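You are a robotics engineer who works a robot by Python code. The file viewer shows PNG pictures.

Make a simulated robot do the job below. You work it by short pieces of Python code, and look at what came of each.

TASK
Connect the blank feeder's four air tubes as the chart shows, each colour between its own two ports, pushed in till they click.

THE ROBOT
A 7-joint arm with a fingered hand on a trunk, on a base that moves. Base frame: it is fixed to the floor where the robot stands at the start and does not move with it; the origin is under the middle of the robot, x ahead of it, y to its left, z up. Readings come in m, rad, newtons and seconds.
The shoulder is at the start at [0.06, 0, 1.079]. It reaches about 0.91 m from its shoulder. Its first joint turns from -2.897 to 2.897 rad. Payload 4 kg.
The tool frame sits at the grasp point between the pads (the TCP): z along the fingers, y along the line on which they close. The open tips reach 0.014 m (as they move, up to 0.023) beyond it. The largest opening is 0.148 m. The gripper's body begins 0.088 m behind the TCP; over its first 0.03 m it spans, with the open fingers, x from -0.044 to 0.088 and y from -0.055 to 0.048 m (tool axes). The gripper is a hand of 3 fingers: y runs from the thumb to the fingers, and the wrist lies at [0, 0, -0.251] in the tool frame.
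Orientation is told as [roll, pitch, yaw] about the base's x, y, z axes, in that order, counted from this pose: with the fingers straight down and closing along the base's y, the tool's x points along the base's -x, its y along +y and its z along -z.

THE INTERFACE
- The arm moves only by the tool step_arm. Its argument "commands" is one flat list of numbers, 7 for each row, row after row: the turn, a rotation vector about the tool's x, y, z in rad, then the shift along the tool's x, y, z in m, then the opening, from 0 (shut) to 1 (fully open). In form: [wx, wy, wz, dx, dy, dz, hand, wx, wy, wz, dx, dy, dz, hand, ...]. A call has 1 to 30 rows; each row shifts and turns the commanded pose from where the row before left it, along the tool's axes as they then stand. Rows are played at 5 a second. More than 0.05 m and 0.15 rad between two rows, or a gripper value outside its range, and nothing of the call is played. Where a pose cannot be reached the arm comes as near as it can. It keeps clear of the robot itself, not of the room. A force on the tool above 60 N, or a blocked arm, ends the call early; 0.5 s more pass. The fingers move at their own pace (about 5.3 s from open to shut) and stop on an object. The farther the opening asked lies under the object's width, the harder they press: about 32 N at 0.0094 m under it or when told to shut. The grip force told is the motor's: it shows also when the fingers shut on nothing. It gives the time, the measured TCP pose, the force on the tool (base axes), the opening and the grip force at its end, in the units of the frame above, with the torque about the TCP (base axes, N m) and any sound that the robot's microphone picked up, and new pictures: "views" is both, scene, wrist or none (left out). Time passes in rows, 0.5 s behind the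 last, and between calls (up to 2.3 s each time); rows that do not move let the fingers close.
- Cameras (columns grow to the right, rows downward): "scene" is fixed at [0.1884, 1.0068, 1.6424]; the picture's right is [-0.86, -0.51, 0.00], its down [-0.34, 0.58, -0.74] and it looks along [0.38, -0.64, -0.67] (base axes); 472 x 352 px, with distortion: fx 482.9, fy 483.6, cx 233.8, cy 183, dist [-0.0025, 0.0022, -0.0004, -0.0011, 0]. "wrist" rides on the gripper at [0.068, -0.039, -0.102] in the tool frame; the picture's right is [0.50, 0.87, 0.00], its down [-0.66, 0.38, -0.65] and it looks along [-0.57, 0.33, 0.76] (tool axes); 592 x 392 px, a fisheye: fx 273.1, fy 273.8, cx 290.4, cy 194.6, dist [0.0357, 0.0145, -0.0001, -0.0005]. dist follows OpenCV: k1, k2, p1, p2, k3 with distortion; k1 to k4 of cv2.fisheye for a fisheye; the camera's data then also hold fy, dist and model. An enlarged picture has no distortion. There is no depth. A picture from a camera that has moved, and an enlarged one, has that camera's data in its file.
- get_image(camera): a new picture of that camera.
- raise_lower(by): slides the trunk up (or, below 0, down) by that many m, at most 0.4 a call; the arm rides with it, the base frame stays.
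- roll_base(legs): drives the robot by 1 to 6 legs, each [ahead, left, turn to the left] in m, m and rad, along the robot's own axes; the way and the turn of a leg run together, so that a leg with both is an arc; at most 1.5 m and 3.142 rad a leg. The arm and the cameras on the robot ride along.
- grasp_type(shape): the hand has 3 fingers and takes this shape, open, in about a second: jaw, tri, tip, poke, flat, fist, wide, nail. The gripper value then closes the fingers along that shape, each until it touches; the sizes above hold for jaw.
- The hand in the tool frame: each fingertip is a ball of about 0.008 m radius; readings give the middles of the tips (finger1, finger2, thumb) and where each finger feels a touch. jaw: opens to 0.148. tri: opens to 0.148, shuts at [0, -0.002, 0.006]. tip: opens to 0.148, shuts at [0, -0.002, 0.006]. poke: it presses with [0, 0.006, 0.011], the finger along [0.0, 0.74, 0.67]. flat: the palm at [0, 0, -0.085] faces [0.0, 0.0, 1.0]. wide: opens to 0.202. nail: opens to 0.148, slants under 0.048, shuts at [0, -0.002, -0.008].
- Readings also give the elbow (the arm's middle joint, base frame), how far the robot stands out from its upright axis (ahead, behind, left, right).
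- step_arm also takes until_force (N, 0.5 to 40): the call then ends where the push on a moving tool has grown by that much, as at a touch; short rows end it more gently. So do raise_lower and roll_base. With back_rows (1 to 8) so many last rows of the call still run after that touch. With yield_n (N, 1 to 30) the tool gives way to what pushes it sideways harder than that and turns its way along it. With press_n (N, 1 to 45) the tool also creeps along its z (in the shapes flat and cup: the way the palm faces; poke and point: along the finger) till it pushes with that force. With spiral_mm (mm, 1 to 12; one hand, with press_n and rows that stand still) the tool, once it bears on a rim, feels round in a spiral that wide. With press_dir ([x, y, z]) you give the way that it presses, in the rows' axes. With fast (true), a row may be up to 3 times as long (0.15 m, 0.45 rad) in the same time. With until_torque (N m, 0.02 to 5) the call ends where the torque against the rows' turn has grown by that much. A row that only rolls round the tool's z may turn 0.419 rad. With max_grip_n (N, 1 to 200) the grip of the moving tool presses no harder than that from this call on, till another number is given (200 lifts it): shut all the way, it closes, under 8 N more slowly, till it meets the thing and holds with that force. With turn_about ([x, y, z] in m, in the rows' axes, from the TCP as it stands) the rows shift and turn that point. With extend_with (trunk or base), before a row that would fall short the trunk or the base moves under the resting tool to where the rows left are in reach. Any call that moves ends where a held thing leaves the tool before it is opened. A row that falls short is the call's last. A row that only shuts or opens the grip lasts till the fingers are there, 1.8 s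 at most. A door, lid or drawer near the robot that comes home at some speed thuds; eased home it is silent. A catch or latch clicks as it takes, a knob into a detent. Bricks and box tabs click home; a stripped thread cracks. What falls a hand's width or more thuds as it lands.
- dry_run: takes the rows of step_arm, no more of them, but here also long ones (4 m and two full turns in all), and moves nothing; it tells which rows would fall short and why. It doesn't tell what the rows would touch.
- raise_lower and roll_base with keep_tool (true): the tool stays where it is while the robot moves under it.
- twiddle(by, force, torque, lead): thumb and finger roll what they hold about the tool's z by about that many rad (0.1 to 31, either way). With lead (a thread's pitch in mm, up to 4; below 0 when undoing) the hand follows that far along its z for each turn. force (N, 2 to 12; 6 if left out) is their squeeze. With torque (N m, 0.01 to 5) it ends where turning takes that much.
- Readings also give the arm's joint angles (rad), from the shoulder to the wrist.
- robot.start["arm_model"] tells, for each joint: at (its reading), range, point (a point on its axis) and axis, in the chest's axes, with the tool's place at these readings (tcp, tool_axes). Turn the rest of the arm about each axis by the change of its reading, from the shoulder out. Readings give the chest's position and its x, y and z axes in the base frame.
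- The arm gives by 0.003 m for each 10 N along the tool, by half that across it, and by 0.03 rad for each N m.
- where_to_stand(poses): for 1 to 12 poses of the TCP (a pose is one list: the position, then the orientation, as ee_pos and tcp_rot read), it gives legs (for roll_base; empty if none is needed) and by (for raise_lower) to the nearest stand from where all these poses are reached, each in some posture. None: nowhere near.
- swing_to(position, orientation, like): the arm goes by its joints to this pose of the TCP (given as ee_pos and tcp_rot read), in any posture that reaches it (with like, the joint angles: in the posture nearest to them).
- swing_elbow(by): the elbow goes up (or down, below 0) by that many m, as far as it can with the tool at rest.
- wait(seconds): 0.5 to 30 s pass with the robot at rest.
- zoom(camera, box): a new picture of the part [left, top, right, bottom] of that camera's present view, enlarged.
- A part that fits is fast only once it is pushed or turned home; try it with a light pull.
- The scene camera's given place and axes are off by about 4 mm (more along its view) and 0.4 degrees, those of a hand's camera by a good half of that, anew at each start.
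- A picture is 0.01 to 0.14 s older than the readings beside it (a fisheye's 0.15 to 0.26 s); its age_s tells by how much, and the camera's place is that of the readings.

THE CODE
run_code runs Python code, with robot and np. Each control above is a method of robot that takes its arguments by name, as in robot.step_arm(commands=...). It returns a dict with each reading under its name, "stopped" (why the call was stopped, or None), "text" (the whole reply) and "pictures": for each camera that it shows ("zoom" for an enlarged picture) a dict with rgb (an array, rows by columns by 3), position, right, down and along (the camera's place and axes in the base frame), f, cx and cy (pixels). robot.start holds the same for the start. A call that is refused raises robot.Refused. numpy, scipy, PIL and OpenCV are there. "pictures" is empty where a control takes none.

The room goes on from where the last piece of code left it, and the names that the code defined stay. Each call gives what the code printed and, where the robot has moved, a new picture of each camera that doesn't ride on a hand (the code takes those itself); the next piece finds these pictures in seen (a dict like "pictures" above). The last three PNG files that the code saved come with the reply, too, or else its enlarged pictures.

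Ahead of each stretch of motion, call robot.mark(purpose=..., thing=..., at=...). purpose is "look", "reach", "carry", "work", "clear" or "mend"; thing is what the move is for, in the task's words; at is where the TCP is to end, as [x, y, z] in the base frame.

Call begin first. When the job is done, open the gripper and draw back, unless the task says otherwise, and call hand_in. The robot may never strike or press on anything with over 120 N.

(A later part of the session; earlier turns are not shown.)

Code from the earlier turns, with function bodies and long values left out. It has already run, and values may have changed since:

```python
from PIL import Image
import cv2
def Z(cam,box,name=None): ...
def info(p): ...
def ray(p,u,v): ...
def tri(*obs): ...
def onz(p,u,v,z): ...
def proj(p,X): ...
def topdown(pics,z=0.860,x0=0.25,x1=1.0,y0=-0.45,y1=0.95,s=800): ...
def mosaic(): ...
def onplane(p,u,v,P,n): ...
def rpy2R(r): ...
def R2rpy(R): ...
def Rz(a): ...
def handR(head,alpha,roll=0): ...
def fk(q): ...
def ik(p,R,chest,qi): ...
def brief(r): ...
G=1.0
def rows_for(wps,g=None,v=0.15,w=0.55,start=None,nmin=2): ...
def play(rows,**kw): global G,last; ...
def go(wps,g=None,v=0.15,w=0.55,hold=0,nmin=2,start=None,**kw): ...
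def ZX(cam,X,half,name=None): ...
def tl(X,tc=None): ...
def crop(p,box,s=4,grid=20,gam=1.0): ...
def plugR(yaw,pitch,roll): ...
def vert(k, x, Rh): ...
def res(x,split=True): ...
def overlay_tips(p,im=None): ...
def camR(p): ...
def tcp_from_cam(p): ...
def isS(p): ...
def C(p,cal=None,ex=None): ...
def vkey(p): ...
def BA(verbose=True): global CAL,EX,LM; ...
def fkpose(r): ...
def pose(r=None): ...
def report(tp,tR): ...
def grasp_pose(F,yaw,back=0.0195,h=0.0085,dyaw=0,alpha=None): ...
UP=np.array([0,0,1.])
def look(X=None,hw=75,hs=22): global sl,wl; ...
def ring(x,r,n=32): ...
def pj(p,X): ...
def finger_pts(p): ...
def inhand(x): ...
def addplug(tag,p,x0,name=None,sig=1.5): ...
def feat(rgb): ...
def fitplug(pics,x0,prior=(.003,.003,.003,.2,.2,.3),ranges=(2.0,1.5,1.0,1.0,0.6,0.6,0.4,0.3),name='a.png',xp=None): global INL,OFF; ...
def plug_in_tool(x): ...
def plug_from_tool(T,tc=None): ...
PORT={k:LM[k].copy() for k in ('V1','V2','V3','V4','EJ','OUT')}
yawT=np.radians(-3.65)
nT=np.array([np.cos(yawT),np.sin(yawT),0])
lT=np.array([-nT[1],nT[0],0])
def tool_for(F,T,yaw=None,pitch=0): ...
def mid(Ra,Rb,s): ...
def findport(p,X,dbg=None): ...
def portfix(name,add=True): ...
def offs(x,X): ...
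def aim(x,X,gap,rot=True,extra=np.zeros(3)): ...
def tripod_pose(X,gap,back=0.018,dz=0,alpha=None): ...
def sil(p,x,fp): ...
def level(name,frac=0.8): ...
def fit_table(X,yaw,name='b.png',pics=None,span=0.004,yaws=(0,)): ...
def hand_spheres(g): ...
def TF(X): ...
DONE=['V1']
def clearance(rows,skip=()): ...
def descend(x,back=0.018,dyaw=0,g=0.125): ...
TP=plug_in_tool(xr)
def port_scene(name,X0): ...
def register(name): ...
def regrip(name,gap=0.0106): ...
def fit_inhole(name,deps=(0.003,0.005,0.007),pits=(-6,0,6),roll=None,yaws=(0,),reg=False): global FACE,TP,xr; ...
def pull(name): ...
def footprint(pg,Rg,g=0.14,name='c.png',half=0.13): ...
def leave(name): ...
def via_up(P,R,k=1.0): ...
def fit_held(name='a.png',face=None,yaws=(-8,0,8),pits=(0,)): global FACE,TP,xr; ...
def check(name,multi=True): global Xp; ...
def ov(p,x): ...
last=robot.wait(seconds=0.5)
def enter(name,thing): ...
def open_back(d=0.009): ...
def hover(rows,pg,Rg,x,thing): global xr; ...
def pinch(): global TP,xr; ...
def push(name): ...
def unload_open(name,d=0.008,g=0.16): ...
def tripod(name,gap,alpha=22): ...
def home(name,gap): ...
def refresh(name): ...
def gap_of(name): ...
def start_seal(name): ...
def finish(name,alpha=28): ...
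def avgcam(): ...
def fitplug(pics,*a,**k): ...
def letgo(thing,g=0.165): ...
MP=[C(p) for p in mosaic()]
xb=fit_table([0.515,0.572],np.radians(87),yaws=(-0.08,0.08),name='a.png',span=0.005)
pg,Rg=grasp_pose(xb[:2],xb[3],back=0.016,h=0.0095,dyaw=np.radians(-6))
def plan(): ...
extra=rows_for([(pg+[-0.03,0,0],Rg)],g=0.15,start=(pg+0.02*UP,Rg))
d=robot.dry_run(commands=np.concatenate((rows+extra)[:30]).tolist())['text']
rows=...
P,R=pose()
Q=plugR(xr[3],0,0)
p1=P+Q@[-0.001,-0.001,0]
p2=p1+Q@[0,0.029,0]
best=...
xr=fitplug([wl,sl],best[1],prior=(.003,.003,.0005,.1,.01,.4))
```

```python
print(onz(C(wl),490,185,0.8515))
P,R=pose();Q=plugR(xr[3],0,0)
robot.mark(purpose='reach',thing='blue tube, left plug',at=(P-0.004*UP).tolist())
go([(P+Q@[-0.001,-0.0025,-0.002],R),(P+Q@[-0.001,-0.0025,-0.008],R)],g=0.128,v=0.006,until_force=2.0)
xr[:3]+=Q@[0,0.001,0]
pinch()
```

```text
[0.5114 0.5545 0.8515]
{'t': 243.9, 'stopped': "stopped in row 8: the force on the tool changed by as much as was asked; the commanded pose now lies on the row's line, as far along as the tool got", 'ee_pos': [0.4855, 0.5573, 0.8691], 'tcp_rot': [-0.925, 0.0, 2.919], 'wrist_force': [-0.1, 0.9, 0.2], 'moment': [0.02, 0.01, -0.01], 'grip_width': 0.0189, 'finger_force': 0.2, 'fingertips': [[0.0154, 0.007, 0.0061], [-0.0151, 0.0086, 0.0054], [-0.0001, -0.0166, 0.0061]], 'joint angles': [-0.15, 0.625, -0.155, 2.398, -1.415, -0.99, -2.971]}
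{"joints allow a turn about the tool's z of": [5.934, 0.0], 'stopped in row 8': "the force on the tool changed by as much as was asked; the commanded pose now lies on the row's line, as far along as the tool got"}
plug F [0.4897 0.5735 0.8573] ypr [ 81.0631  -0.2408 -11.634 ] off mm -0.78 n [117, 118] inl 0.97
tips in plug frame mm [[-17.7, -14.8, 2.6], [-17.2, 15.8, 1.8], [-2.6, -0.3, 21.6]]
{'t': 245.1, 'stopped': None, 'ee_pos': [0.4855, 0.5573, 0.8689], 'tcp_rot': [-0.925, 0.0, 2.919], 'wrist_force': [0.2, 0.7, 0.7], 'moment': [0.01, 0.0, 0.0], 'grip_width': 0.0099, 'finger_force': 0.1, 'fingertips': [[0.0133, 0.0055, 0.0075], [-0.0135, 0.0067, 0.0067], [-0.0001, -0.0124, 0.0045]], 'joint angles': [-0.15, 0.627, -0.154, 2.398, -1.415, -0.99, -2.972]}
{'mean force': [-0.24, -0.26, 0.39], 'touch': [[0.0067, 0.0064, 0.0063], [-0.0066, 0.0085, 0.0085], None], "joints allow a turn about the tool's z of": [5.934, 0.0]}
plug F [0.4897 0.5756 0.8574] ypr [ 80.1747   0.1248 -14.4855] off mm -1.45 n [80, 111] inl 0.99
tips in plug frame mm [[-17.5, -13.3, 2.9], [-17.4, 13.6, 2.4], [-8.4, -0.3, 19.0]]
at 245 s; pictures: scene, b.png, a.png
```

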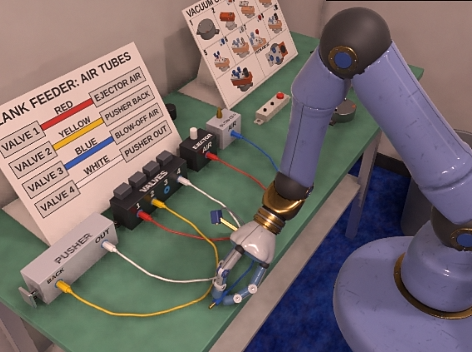

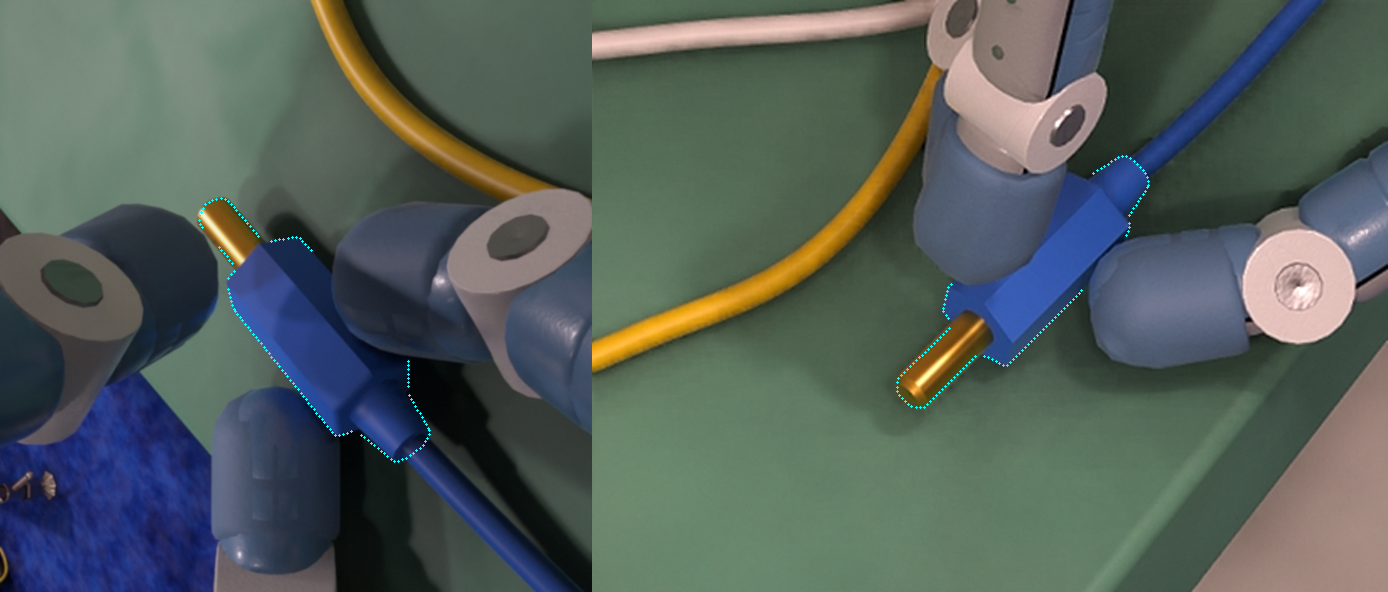

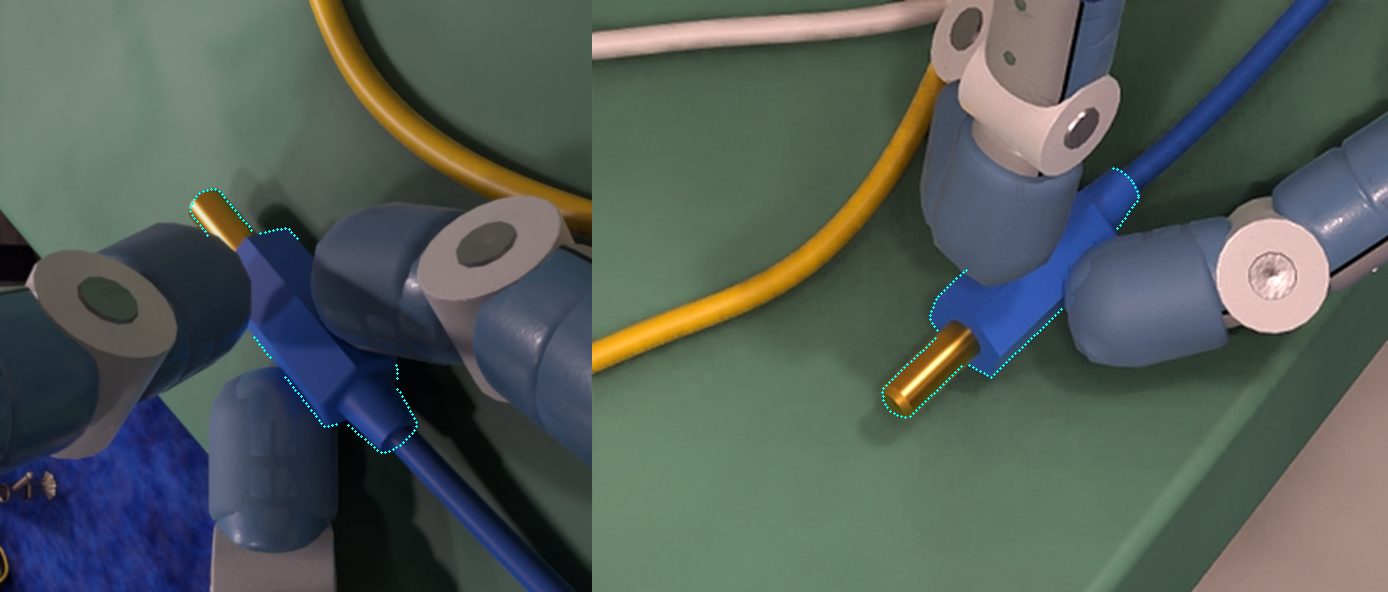

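```python
robot.mark(purpose='mend',thing='blue tube, left plug',at=pose()[0].tolist())
play([np.r_[np.zeros(6),0.125]]*2)
P,R=pose()
if not last.get('touch') or all(q is None or q[1]<0.012 for q in last['touch']):
    go([(P+[0,0,-0.0025],R)],v=0.004,until_force=2.0)
pinch()
```

```text
{'t': 246.2, 'stopped': None, 'ee_pos': [0.4855, 0.5573, 0.8691], 'tcp_rot': [-0.925, 0.0, 2.919], 'wrist_force': [-1.5, -0.1, -0.2], 'moment': [0.01, 0.02, -0.02], 'grip_width': 0.022, 'finger_force': 0.0, 'fingertips': [[0.014, 0.0088, 0.0041], [-0.0135, 0.0084, 0.005], [0.0003, -0.0185, 0.005]], 'joint angles': [-0.15, 0.625, -0.154, 2.398, -1.415, -0.99, -2.972]}
{'mean force': [0.1, 0.17, 0.19], 'touch': [[0.0114, 0.013, 0.0076], [-0.0073, 0.0103, 0.0058], None], "joints allow a turn about the tool's z of": [5.934, 0.0]}
plug F [0.489  0.5722 0.8575] ypr [ 79.7451  -0.2182 -14.1748] off mm -0.68 n [124, 114] inl 0.98
tips in plug frame mm [[-18.5, -14.0, 2.2], [-16.3, 13.5, 2.0], [-0.9, -1.1, 23.6]]
{'t': 247.8, 'stopped': None, 'ee_pos': [0.4856, 0.5573, 0.8688], 'tcp_rot': [-0.925, 0.0, 2.919], 'wrist_force': [1.2, -0.3, 0.1], 'moment': [0.02, 0.01, 0.0], 'grip_width': 0.0155, 'finger_force': 8.4, 'fingertips': [[0.0127, 0.0046, 0.0041], [-0.0135, 0.0048, 0.0039], [-0.0001, -0.0078, 0.0014]], 'joint angles': [-0.15, 0.627, -0.154, 2.398, -1.415, -0.99, -2.972]}
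{'mean force': [-0.12, 0.09, 0.7], 'touch': [[0.0069, 0.0062, 0.0043], [-0.0071, 0.0059, 0.0047], [0.0003, -0.0025, 0.0064]], "joints allow a turn about the tool's z of": [5.934, 0.0]}
plug F [0.4894 0.5736 0.8601] ypr [ 79.6278  -0.4632 -12.0569] off mm -1.04 n [84, 106] inl 0.99
tips in plug frame mm [[-17.3, -12.8, 2.6], [-16.5, 13.4, 2.6], [-11.6, -0.2, 14.2]]
at 248 s; pictures: scene, b.png, a.png
```

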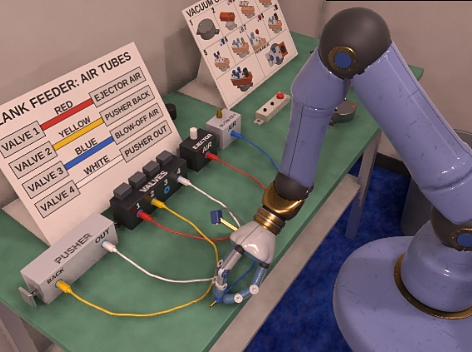

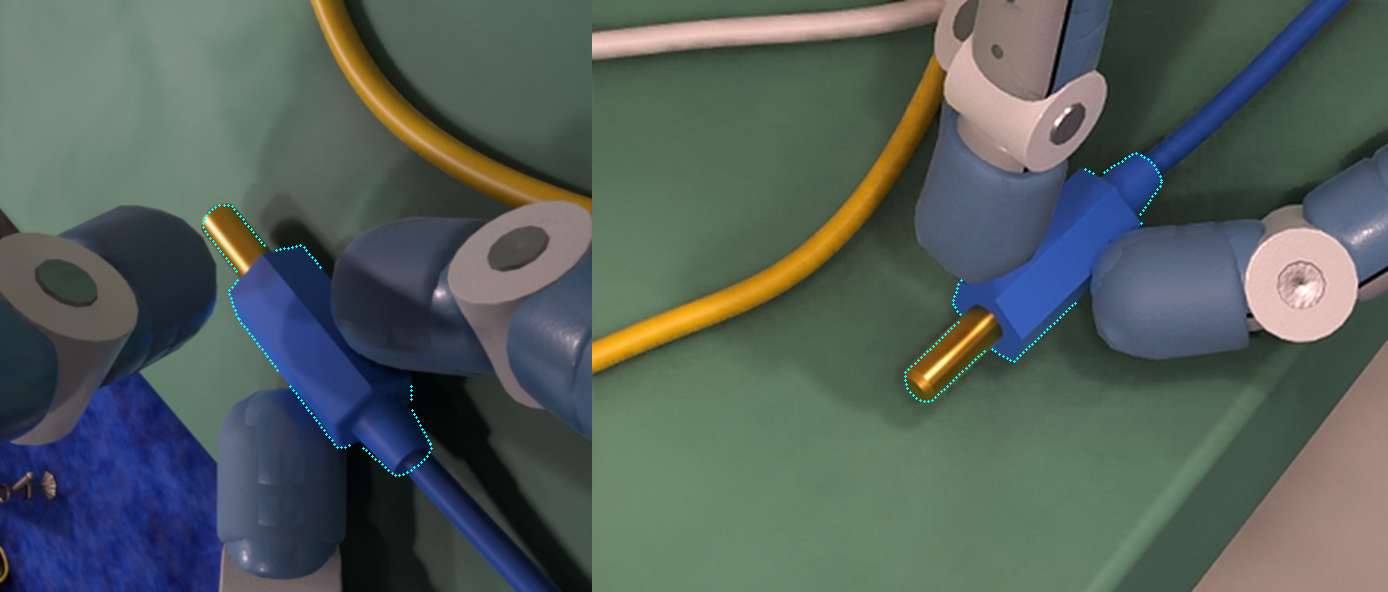

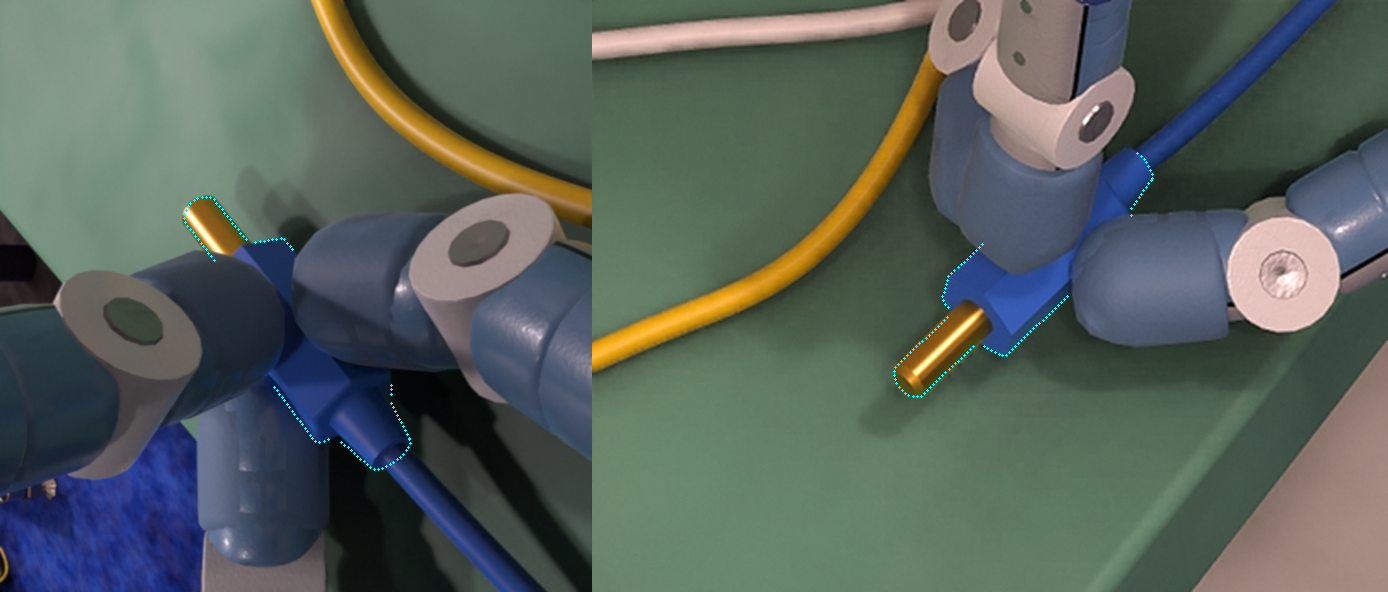

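```python
pt,Rt=tool_for(PORT['V3']-0.024*nT,TP);P,R=pose()
robot.mark(purpose='carry',thing='blue tube, left plug, to VALVE 3',at=pt.tolist())
rows=rows_for([(P+[0.002,-0.002,0.022],R),([0.56,0.53,0.93],mid(R,Rt,0.25)),([0.655,0.44,0.925],mid(R,Rt,0.75)),(pt-0.008*nT+0.014*UP+0.002*lT,Rt),(pt,Rt)],v=0.11,w=0.55)
d=robot.dry_run(commands=np.concatenate(rows[:30]).tolist())['text'];print(d)
if clearance(rows)>0 and d.startswith('every row'):
    play(rows+[np.r_[np.zeros(6),G]]*2);check('V3')
```

```text
every row is in reach
fingertips at the last pose, as now bent (base frame): [[0.699, 0.378, 0.883], [0.701, 0.403, 0.883], [0.706, 0.389, 0.894]]
18 rows; clearance {'table': (9.9, 0), 'blocks': (21.2, 17), 'V2': (4.1, 17), 'V4': (6.2, 17)}
{'t': 252.0, 'stopped': None, 'ee_pos': [0.6987, 0.389, 0.8875], 'tcp_rot': [-0.933, -0.001, 1.463], 'wrist_force': [-0.3, 0.2, 0.3], 'moment': [0.03, 0.0, -0.02], 'grip_width': 0.0156, 'finger_force': 7.7, 'fingertips': [[0.0127, 0.0046, 0.0041], [-0.0135, 0.0048, 0.0039], [0.0002, -0.0096, 0.0023]], 'joint angles': [-0.665, 0.731, -0.6, 2.197, -0.009, -0.567, -2.649]}
{'mean force': [0.09, -0.23, 0.15], 'touch': [[0.0064, 0.0053, 0.0051], [-0.0064, 0.0056, 0.0052], [0.0001, -0.0028, 0.0066]], "joints allow a turn about the tool's z of": [6.283, -2.269]}
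  port px [230.3572 237.1336] r 9.81 n 82
  shift mm [-0.1363  0.3201  0.0498]
plug F [0.7191 0.388  0.8802] ypr [ -4.0102   0.5143 -14.914 ] off mm 0.44 n [77, 100] inl 0.94
tips in plug frame mm [[-18.5, -13.1, 1.8], [-17.8, 13.1, 1.7], [-10.9, -0.9, 14.2]]
tip rel port mm: along -7.91 left -1.59 up -0.14 | yaw -0.4 pitch 0.5 | gap 22.70
at 252 s; pictures: scene, a.png
```

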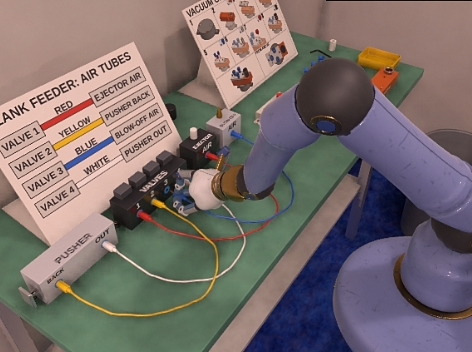

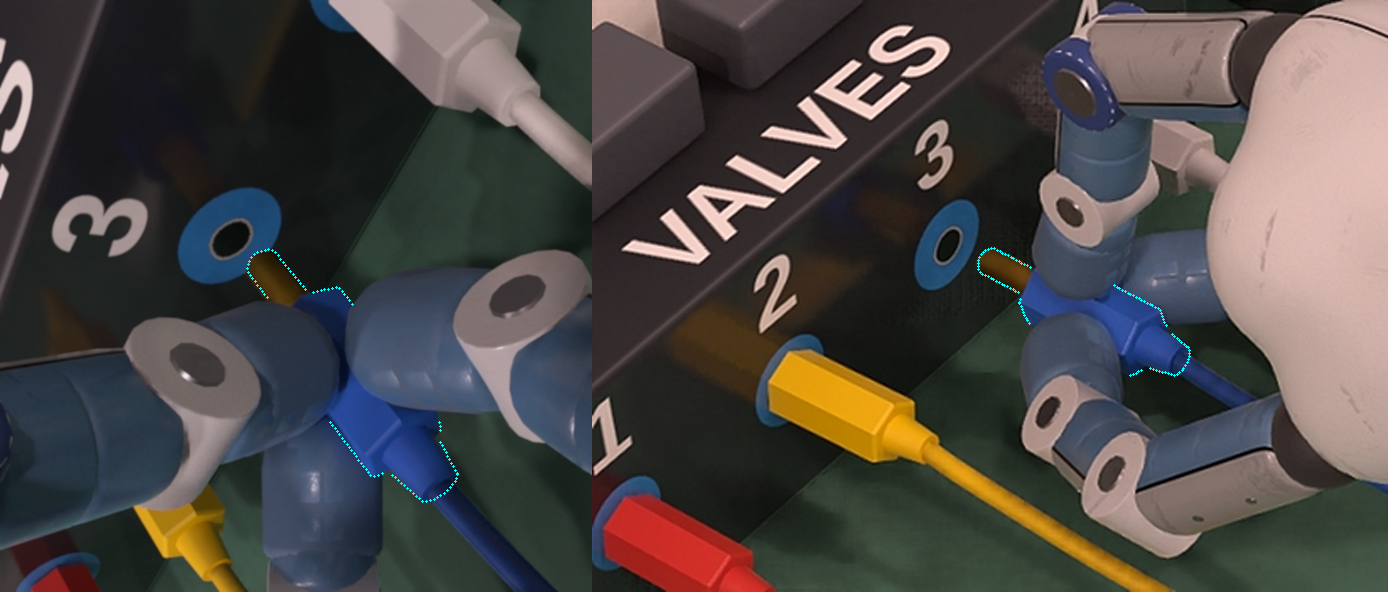

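```python
enter('V3','blue tube, left plug, into VALVE 3')
if gap_of('V3')<0.012: start_seal('V3')
```

```text
{'t': 254.8, 'stopped': "stopped in row 10: the force on the tool changed by as much as was asked; the commanded pose now lies on the row's line, as far along as the tool got", 'ee_pos': [0.7115, 0.3913, 0.8883], 'tcp_rot': [-0.933, -0.001, 1.463], 'wrist_force': [-2.1, -0.7, -0.1], 'moment': [-0.01, 0.02, 0.02], 'grip_width': 0.0149, 'finger_force': 7.6, 'fingertips': [[0.0127, 0.0046, 0.0041], [-0.0135, 0.0048, 0.0039], [-0.0005, -0.0075, 0.0032]], 'joint angles': [-0.653, 0.745, -0.597, 2.15, -0.019, -0.534, -2.639]}
{'touch': [[0.0071, 0.0057, 0.0046], [-0.0069, 0.0061, 0.0049], [-0.0009, -0.0023, 0.0071]], "joints allow a turn about the tool's z of": [6.283, -2.269], 'stopped in row 10': "the force on the tool changed by as much as was asked; the commanded pose now lies on the row's line, as far along as the tool got"}
  port px [199.5095 218.0518] r 9.98 n 57
  shift mm [ 0.4565 -0.8367 -0.0702]
plug F [0.7312 0.3892 0.8805] ypr [ -5.3543  -0.0766 -10.7584] off mm -0.05 n [52, 64] inl 0.88
tips in plug frame mm [[-18.6, -12.8, 3.1], [-18.6, 13.4, 3.1], [-12.0, 0.3, 13.4]]
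tip rel port mm: along 4.06 left 0.06 up -0.04 | yaw -1.7 pitch -0.1 | gap 10.73
{'t': 255.9, 'stopped': None, 'ee_pos': [0.7201, 0.3904, 0.889], 'tcp_rot': [-0.93, 0.003, 1.461], 'wrist_force': [-6.4, 0.7, 0.2], 'moment': [-0.04, 0.0, 0.02], 'grip_width': 0.0155, 'finger_force': 11.2, 'fingertips': [[0.0122, 0.0032, 0.0035], [-0.0116, 0.0051, 0.0029], [0.0001, -0.0065, 0.0017]], 'joint angles': [-0.641, 0.754, -0.592, 2.122, -0.03, -0.517, -2.632]}
{'touch': [[0.0071, 0.0057, 0.0052], [-0.0059, 0.0061, 0.0043], [0.0008, -0.0013, 0.006]], "joints allow a turn about the tool's z of": [6.283, -2.269]}
plug F [0.737  0.3886 0.88  ] ypr [ -4.5127  -1.5414 -10.3881] off mm 1.27 n [42, 47] inl 0.82
tips in plug frame mm [[-15.9, -11.7, 4.5], [-16.8, 12.1, 3.2], [-11.4, 0.3, 13.4]]
tip rel port mm: along 9.87 left 0.01 up -0.88 | yaw -0.9 pitch -1.5 | gap 4.93
at 256 s; pictures: scene, a.png
```

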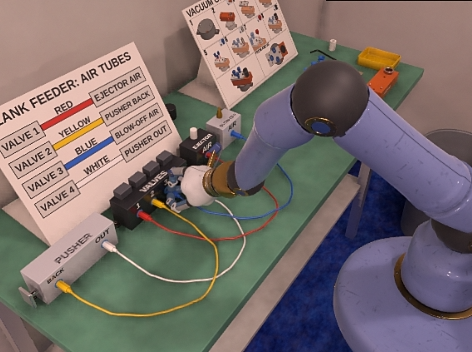

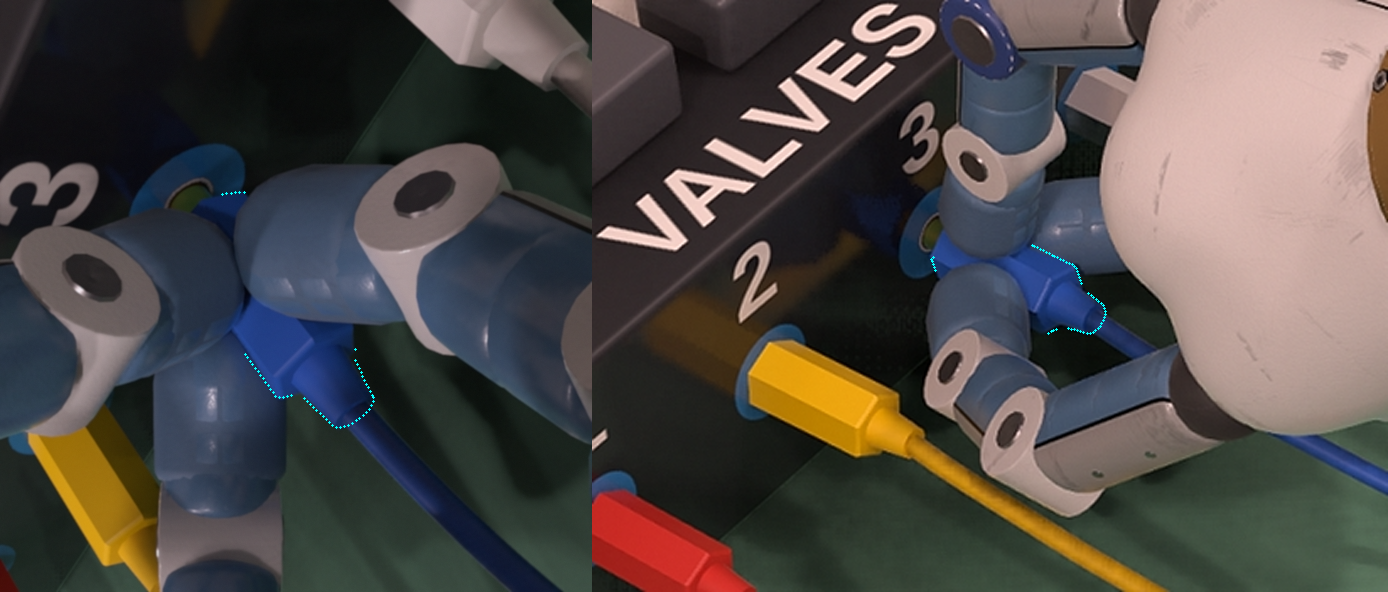

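```python
unload_open('V3',d=0.005,g=0.18)
t=last.get('touch')
if not (t and any(q is not None and np.hypot(q[0],q[1])<0.014 for q in t[:2])):
    tripod('V3',0.0052,30)
    if abs(gap_of('V3')-0.0052)<0.003: h=home('V3',0.0055)
else: look()
```

```text
{'t': 257.4, 'stopped': None, 'ee_pos': [0.7136, 0.3898, 0.8899], 'tcp_rot': [-0.932, 0.002, 1.462], 'wrist_force': [-0.2, -0.2, 0.5], 'moment': [-0.02, 0.01, 0.0], 'grip_width': 0.0273, 'finger_force': 0.0, 'fingertips': [[0.0166, 0.008, 0.0045], [-0.0157, 0.0093, 0.0052], [0.0002, -0.0178, 0.0036]], 'joint angles': [-0.653, 0.745, -0.599, 2.147, -0.023, -0.534, -2.634]}
{"joints allow a turn about the tool's z of": [6.283, -2.269]}
3 rows; clearance {'table': (13.2, 2), 'blocks': (4.3, 0), 'caps': (22.3, 0), 'V2': (-6.9, 0), 'V4': (-4.8, 2)}
{'t': 258.5, 'stopped': None, 'ee_pos': [0.7128, 0.3895, 0.8847], 'tcp_rot': [-1.038, -0.004, 1.508], 'wrist_force': [0.8, 0.6, 0.2], 'moment': [-0.03, 0.02, -0.01], 'grip_width': 0.0237, 'finger_force': 0.1, 'fingertips': [[0.0169, 0.0087, 0.0047], [-0.0161, 0.0092, 0.0056], [-0.0003, -0.0191, 0.006]], 'joint angles': [-0.651, 0.815, -0.604, 2.197, 0.002, -0.754, -2.639]}
{"joints allow a turn about the tool's z of": [6.283, -2.094]}
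err mm [ 0.1862 -0.7743  0.8203] deg [0.1919 0.4911 0.0469] | ee-cam [-0.6097  0.6219 -0.9305] fk-cam [-0.1313 -0.4237 -0.6523]
plug F [0.7358 0.3885 0.8796] ypr [-2.8044  0.7236 -5.7984] off mm -0.03 n [92, 75] inl 0.89
tips in plug frame mm [[-23.2, -17.4, -3.9], [-22.2, 15.6, -4.7], [-7.5, -0.5, 19.2]]
tip rel port mm: along 8.69 left 0.31 up -0.71 | yaw 0.8 pitch 0.7 | gap 6.11
{'t': 260.5, 'stopped': None, 'ee_pos': [0.7143, 0.3899, 0.8848], 'tcp_rot': [-1.043, -0.003, 1.506], 'wrist_force': [2.0, -0.2, 1.9], 'moment': [0.01, -0.07, 0.01], 'grip_width': 0.0115, 'finger_force': 26.0, 'fingertips': [[0.0102, 0.0041, 0.0045], [-0.011, 0.0048, 0.0052], [0.0008, -0.0115, 0.0039]], 'joint angles': [-0.653, 0.819, -0.604, 2.194, 0.005, -0.754, -2.639]}
{'mean force': [1.61, -0.36, 1.64], 'touch': [[0.0054, 0.0039, 0.0052], [-0.0072, 0.0036, 0.0045], [0.0004, -0.0072, 0.0069]], "joints allow a turn about the tool's z of": [6.283, -2.094]}
{'t': 262.3, 'stopped': None, 'ee_pos': [0.7208, 0.3891, 0.8852], 'tcp_rot': [-1.037, -0.003, 1.507], 'wrist_force': [-15.8, 1.3, 0.9], 'moment': [0.02, 0.02, -0.02], 'grip_width': 0.0121, 'finger_force': 30.0, 'fingertips': [[0.0107, 0.0059, 0.0051], [-0.0113, 0.0064, 0.0049], [0.0002, -0.009, 0.0029]], 'joint angles': [-0.641, 0.826, -0.602, 2.159, -0.009, -0.724, -2.632]}
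{'touch': [[0.0063, 0.0057, 0.0055], [-0.0074, 0.006, 0.0034], [-0.0002, -0.0052, 0.0054]], "joints allow a turn about the tool's z of": [6.283, -2.094], 'heard': 'snap'}
{'t': 263.6, 'stopped': None, 'ee_pos': [0.7191, 0.3906, 0.8859], 'tcp_rot': [-1.047, -0.004, 1.504], 'wrist_force': [3.5, -1.9, 0.2], 'moment': [-0.01, -0.07, 0.0], 'grip_width': 0.0112, 'finger_force': 30.3, 'fingertips': [[0.0107, 0.0059, 0.0051], [-0.0112, 0.006, 0.0051], [-0.0007, -0.01, 0.0036]], 'joint angles': [-0.651, 0.827, -0.607, 2.173, 0.005, -0.747, -2.632]}
{'mean force': [2.63, -1.13, 0.61], 'touch': [[0.0073, 0.006, 0.005], [-0.0067, 0.0049, 0.0043], [0.0, -0.0061, 0.0056]], "joints allow a turn about the tool's z of": [6.283, -2.094]}
moved mm -1.1236311188464418
plug F [0.7417 0.3887 0.8811] ypr [ -3.4449  -1.185  -10.4365] off mm 0.73 n [49, 42] inl 0.89
tips in plug frame mm [[-20.0, -10.9, -2.6], [-19.9, 11.0, -2.6], [-13.6, 0.4, 12.0]]
tip rel port mm: along 14.65 left 0.70 up 0.33 | yaw 0.2 pitch -1.2 | gap 0.15
at 264 s; pictures: scene, a.png
```

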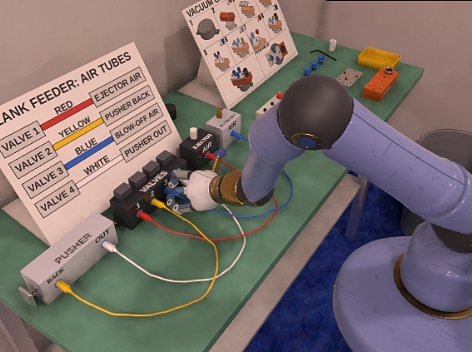

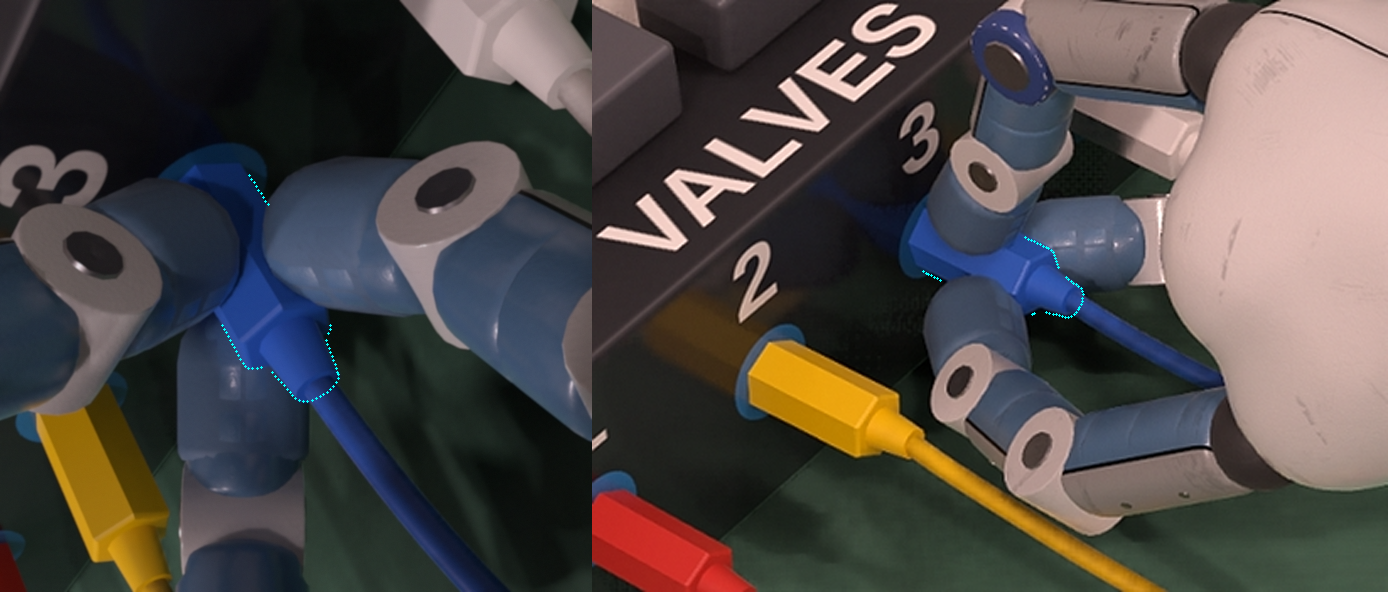

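```python
ok=letgo('blue tube, left plug',0.16)
if ok:
    P,R=pose();Re=handR(yawT,np.radians(70));pe=np.array([0.53,0.28,1.07])
    robot.mark(purpose='clear',thing='air tubes',at=pe.tolist())
    rows=rows_for([via_up(P,R),([0.68,0.38,0.96],mid(R,Re,0.2)),(pe,Re)],g=0.16,v=0.09,w=0.4)
    for r_ in rows[5:]: r_[6]=1.0
    d=robot.dry_run(commands=np.concatenate(rows[:30]).tolist())['text'];print(len(rows),d)
    if d.startswith('every row'):
        play(rows+[np.r_[np.zeros(6),1.0]]*4)
        A=[ZX('scene',PORT[n]-0.012*nT,16)['rgb'] for n in ('BACK','OUT','V1','V2','V3','V4','EJ','BO')]
        A=[cv2.resize(a,(400,298)) for a in A]
        Image.fromarray(np.vstack([np.hstack(A[:4]),np.hstack(A[4:])])).save('a.png')
        Z('scene',[0,30,200,230],'b.png')
        Image.fromarray(topdown([C(p) for p in mosaic()],z=0.853)).save('c.png')
```

```text
{'t': 265.0, 'stopped': None, 'ee_pos': [0.7191, 0.39, 0.8867], 'tcp_rot': [-1.046, -0.003, 1.507], 'wrist_force': [0.5, -0.4, 0.9], 'moment': [-0.01, 0.04, 0.02], 'grip_width': 0.0246, 'finger_force': 0.0, 'fingertips': [[0.0168, 0.0098, 0.0061], [-0.0169, 0.0095, 0.0063], [-0.0003, -0.0189, 0.0056]], 'joint angles': [-0.651, 0.826, -0.607, 2.176, 0.003, -0.745, -2.634]}
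{'mean force': [1.22, -0.7, 0.57], 'touch': [None, None, [-0.002, -0.0206, 0.0148]], "joints allow a turn about the tool's z of": [6.283, -2.094]}
19 every row is in reach
fingertips at the last pose, as now bent (base frame): [[0.52, 0.264, 1.061], [0.523, 0.298, 1.06], [0.549, 0.279, 1.07]]
{'t': 270.4, 'stopped': None, 'ee_pos': [0.5291, 0.2791, 1.0696], 'tcp_rot': [-0.353, 0.002, 1.505], 'wrist_force': [0.2, 0.6, -0.1], 'moment': [0.0, 0.01, 0.01], 'grip_width': 0.1482, 'finger_force': 0.2, 'fingertips': [[0.0719, 0.0414, 0.0064], [-0.0709, 0.0413, 0.0061], [0.0001, -0.0821, 0.0059]], 'joint angles': [1.892, 0.401, 1.913, 2.135, -0.538, 0.843, -2.794]}
{'mean force': [-0.2, -0.08, 0.0], "joints allow a turn about the tool's z of": [6.283, -0.698]}
at 270 s; pictures: scene, a.png, b.png, c.png
```

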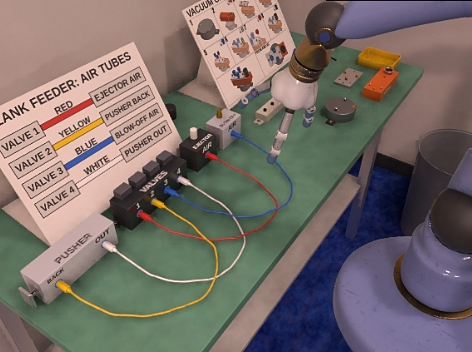

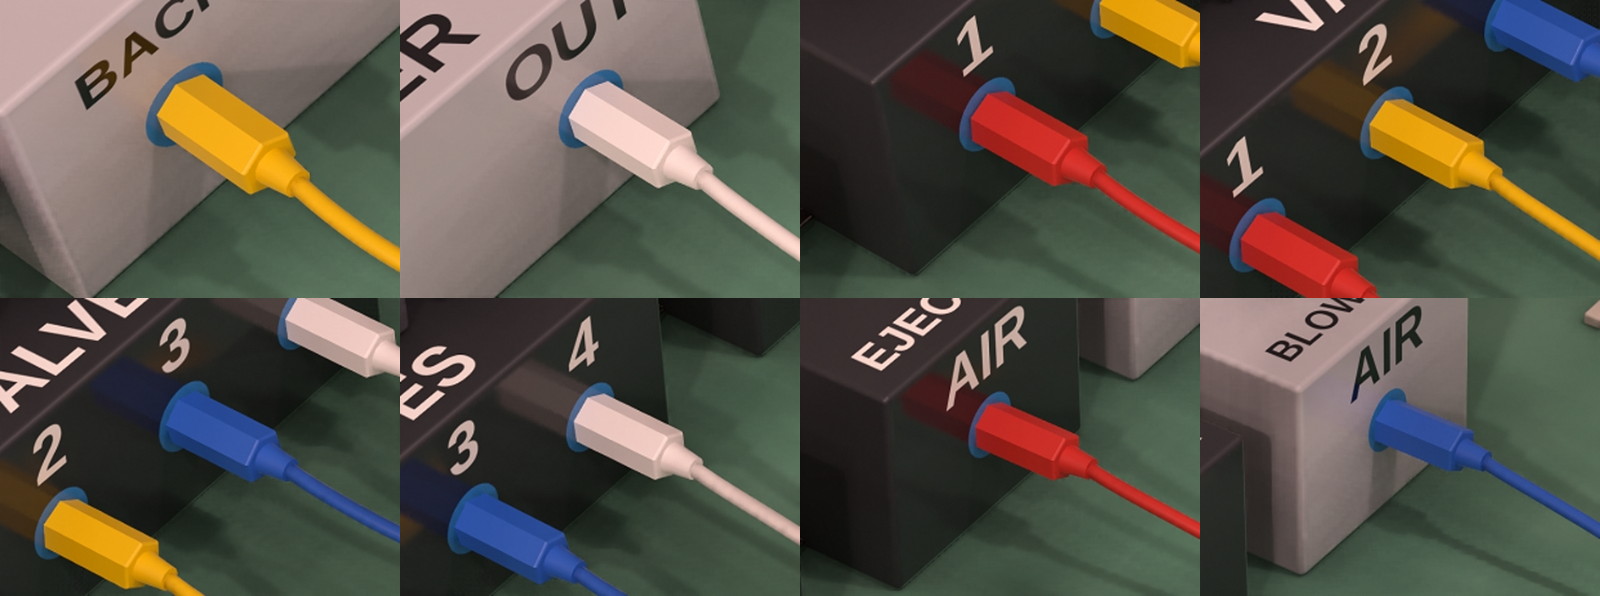

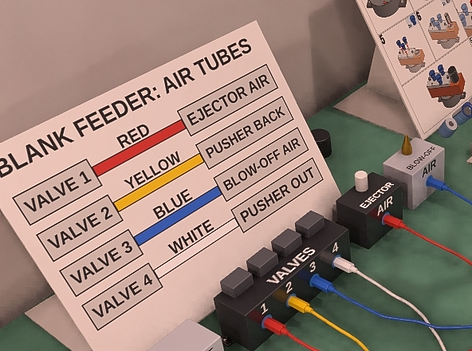

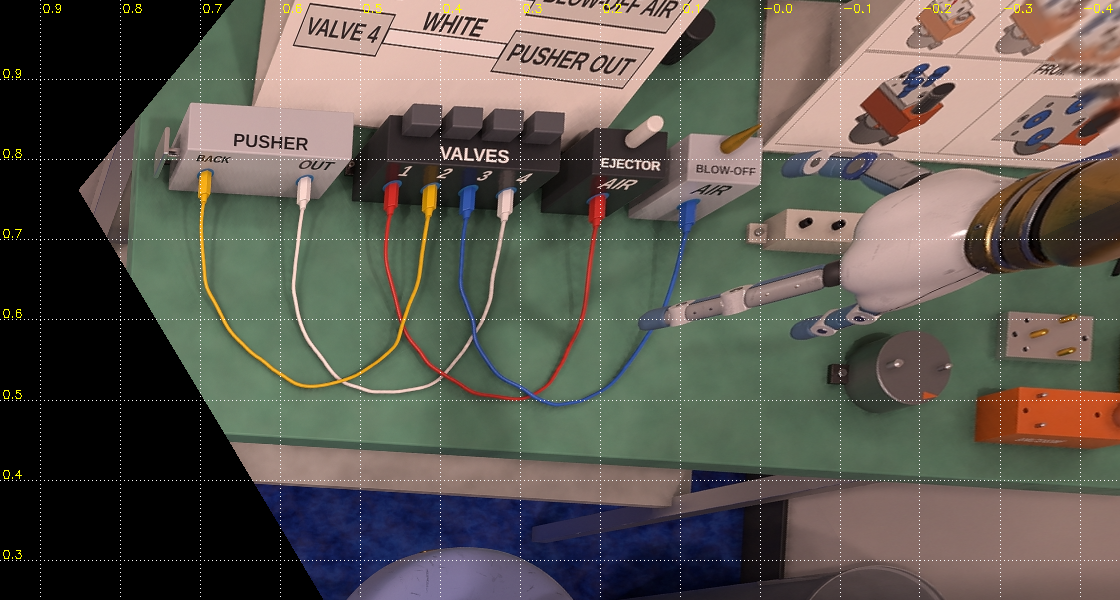

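Request:
hand_in()

```text
Handed in.
```

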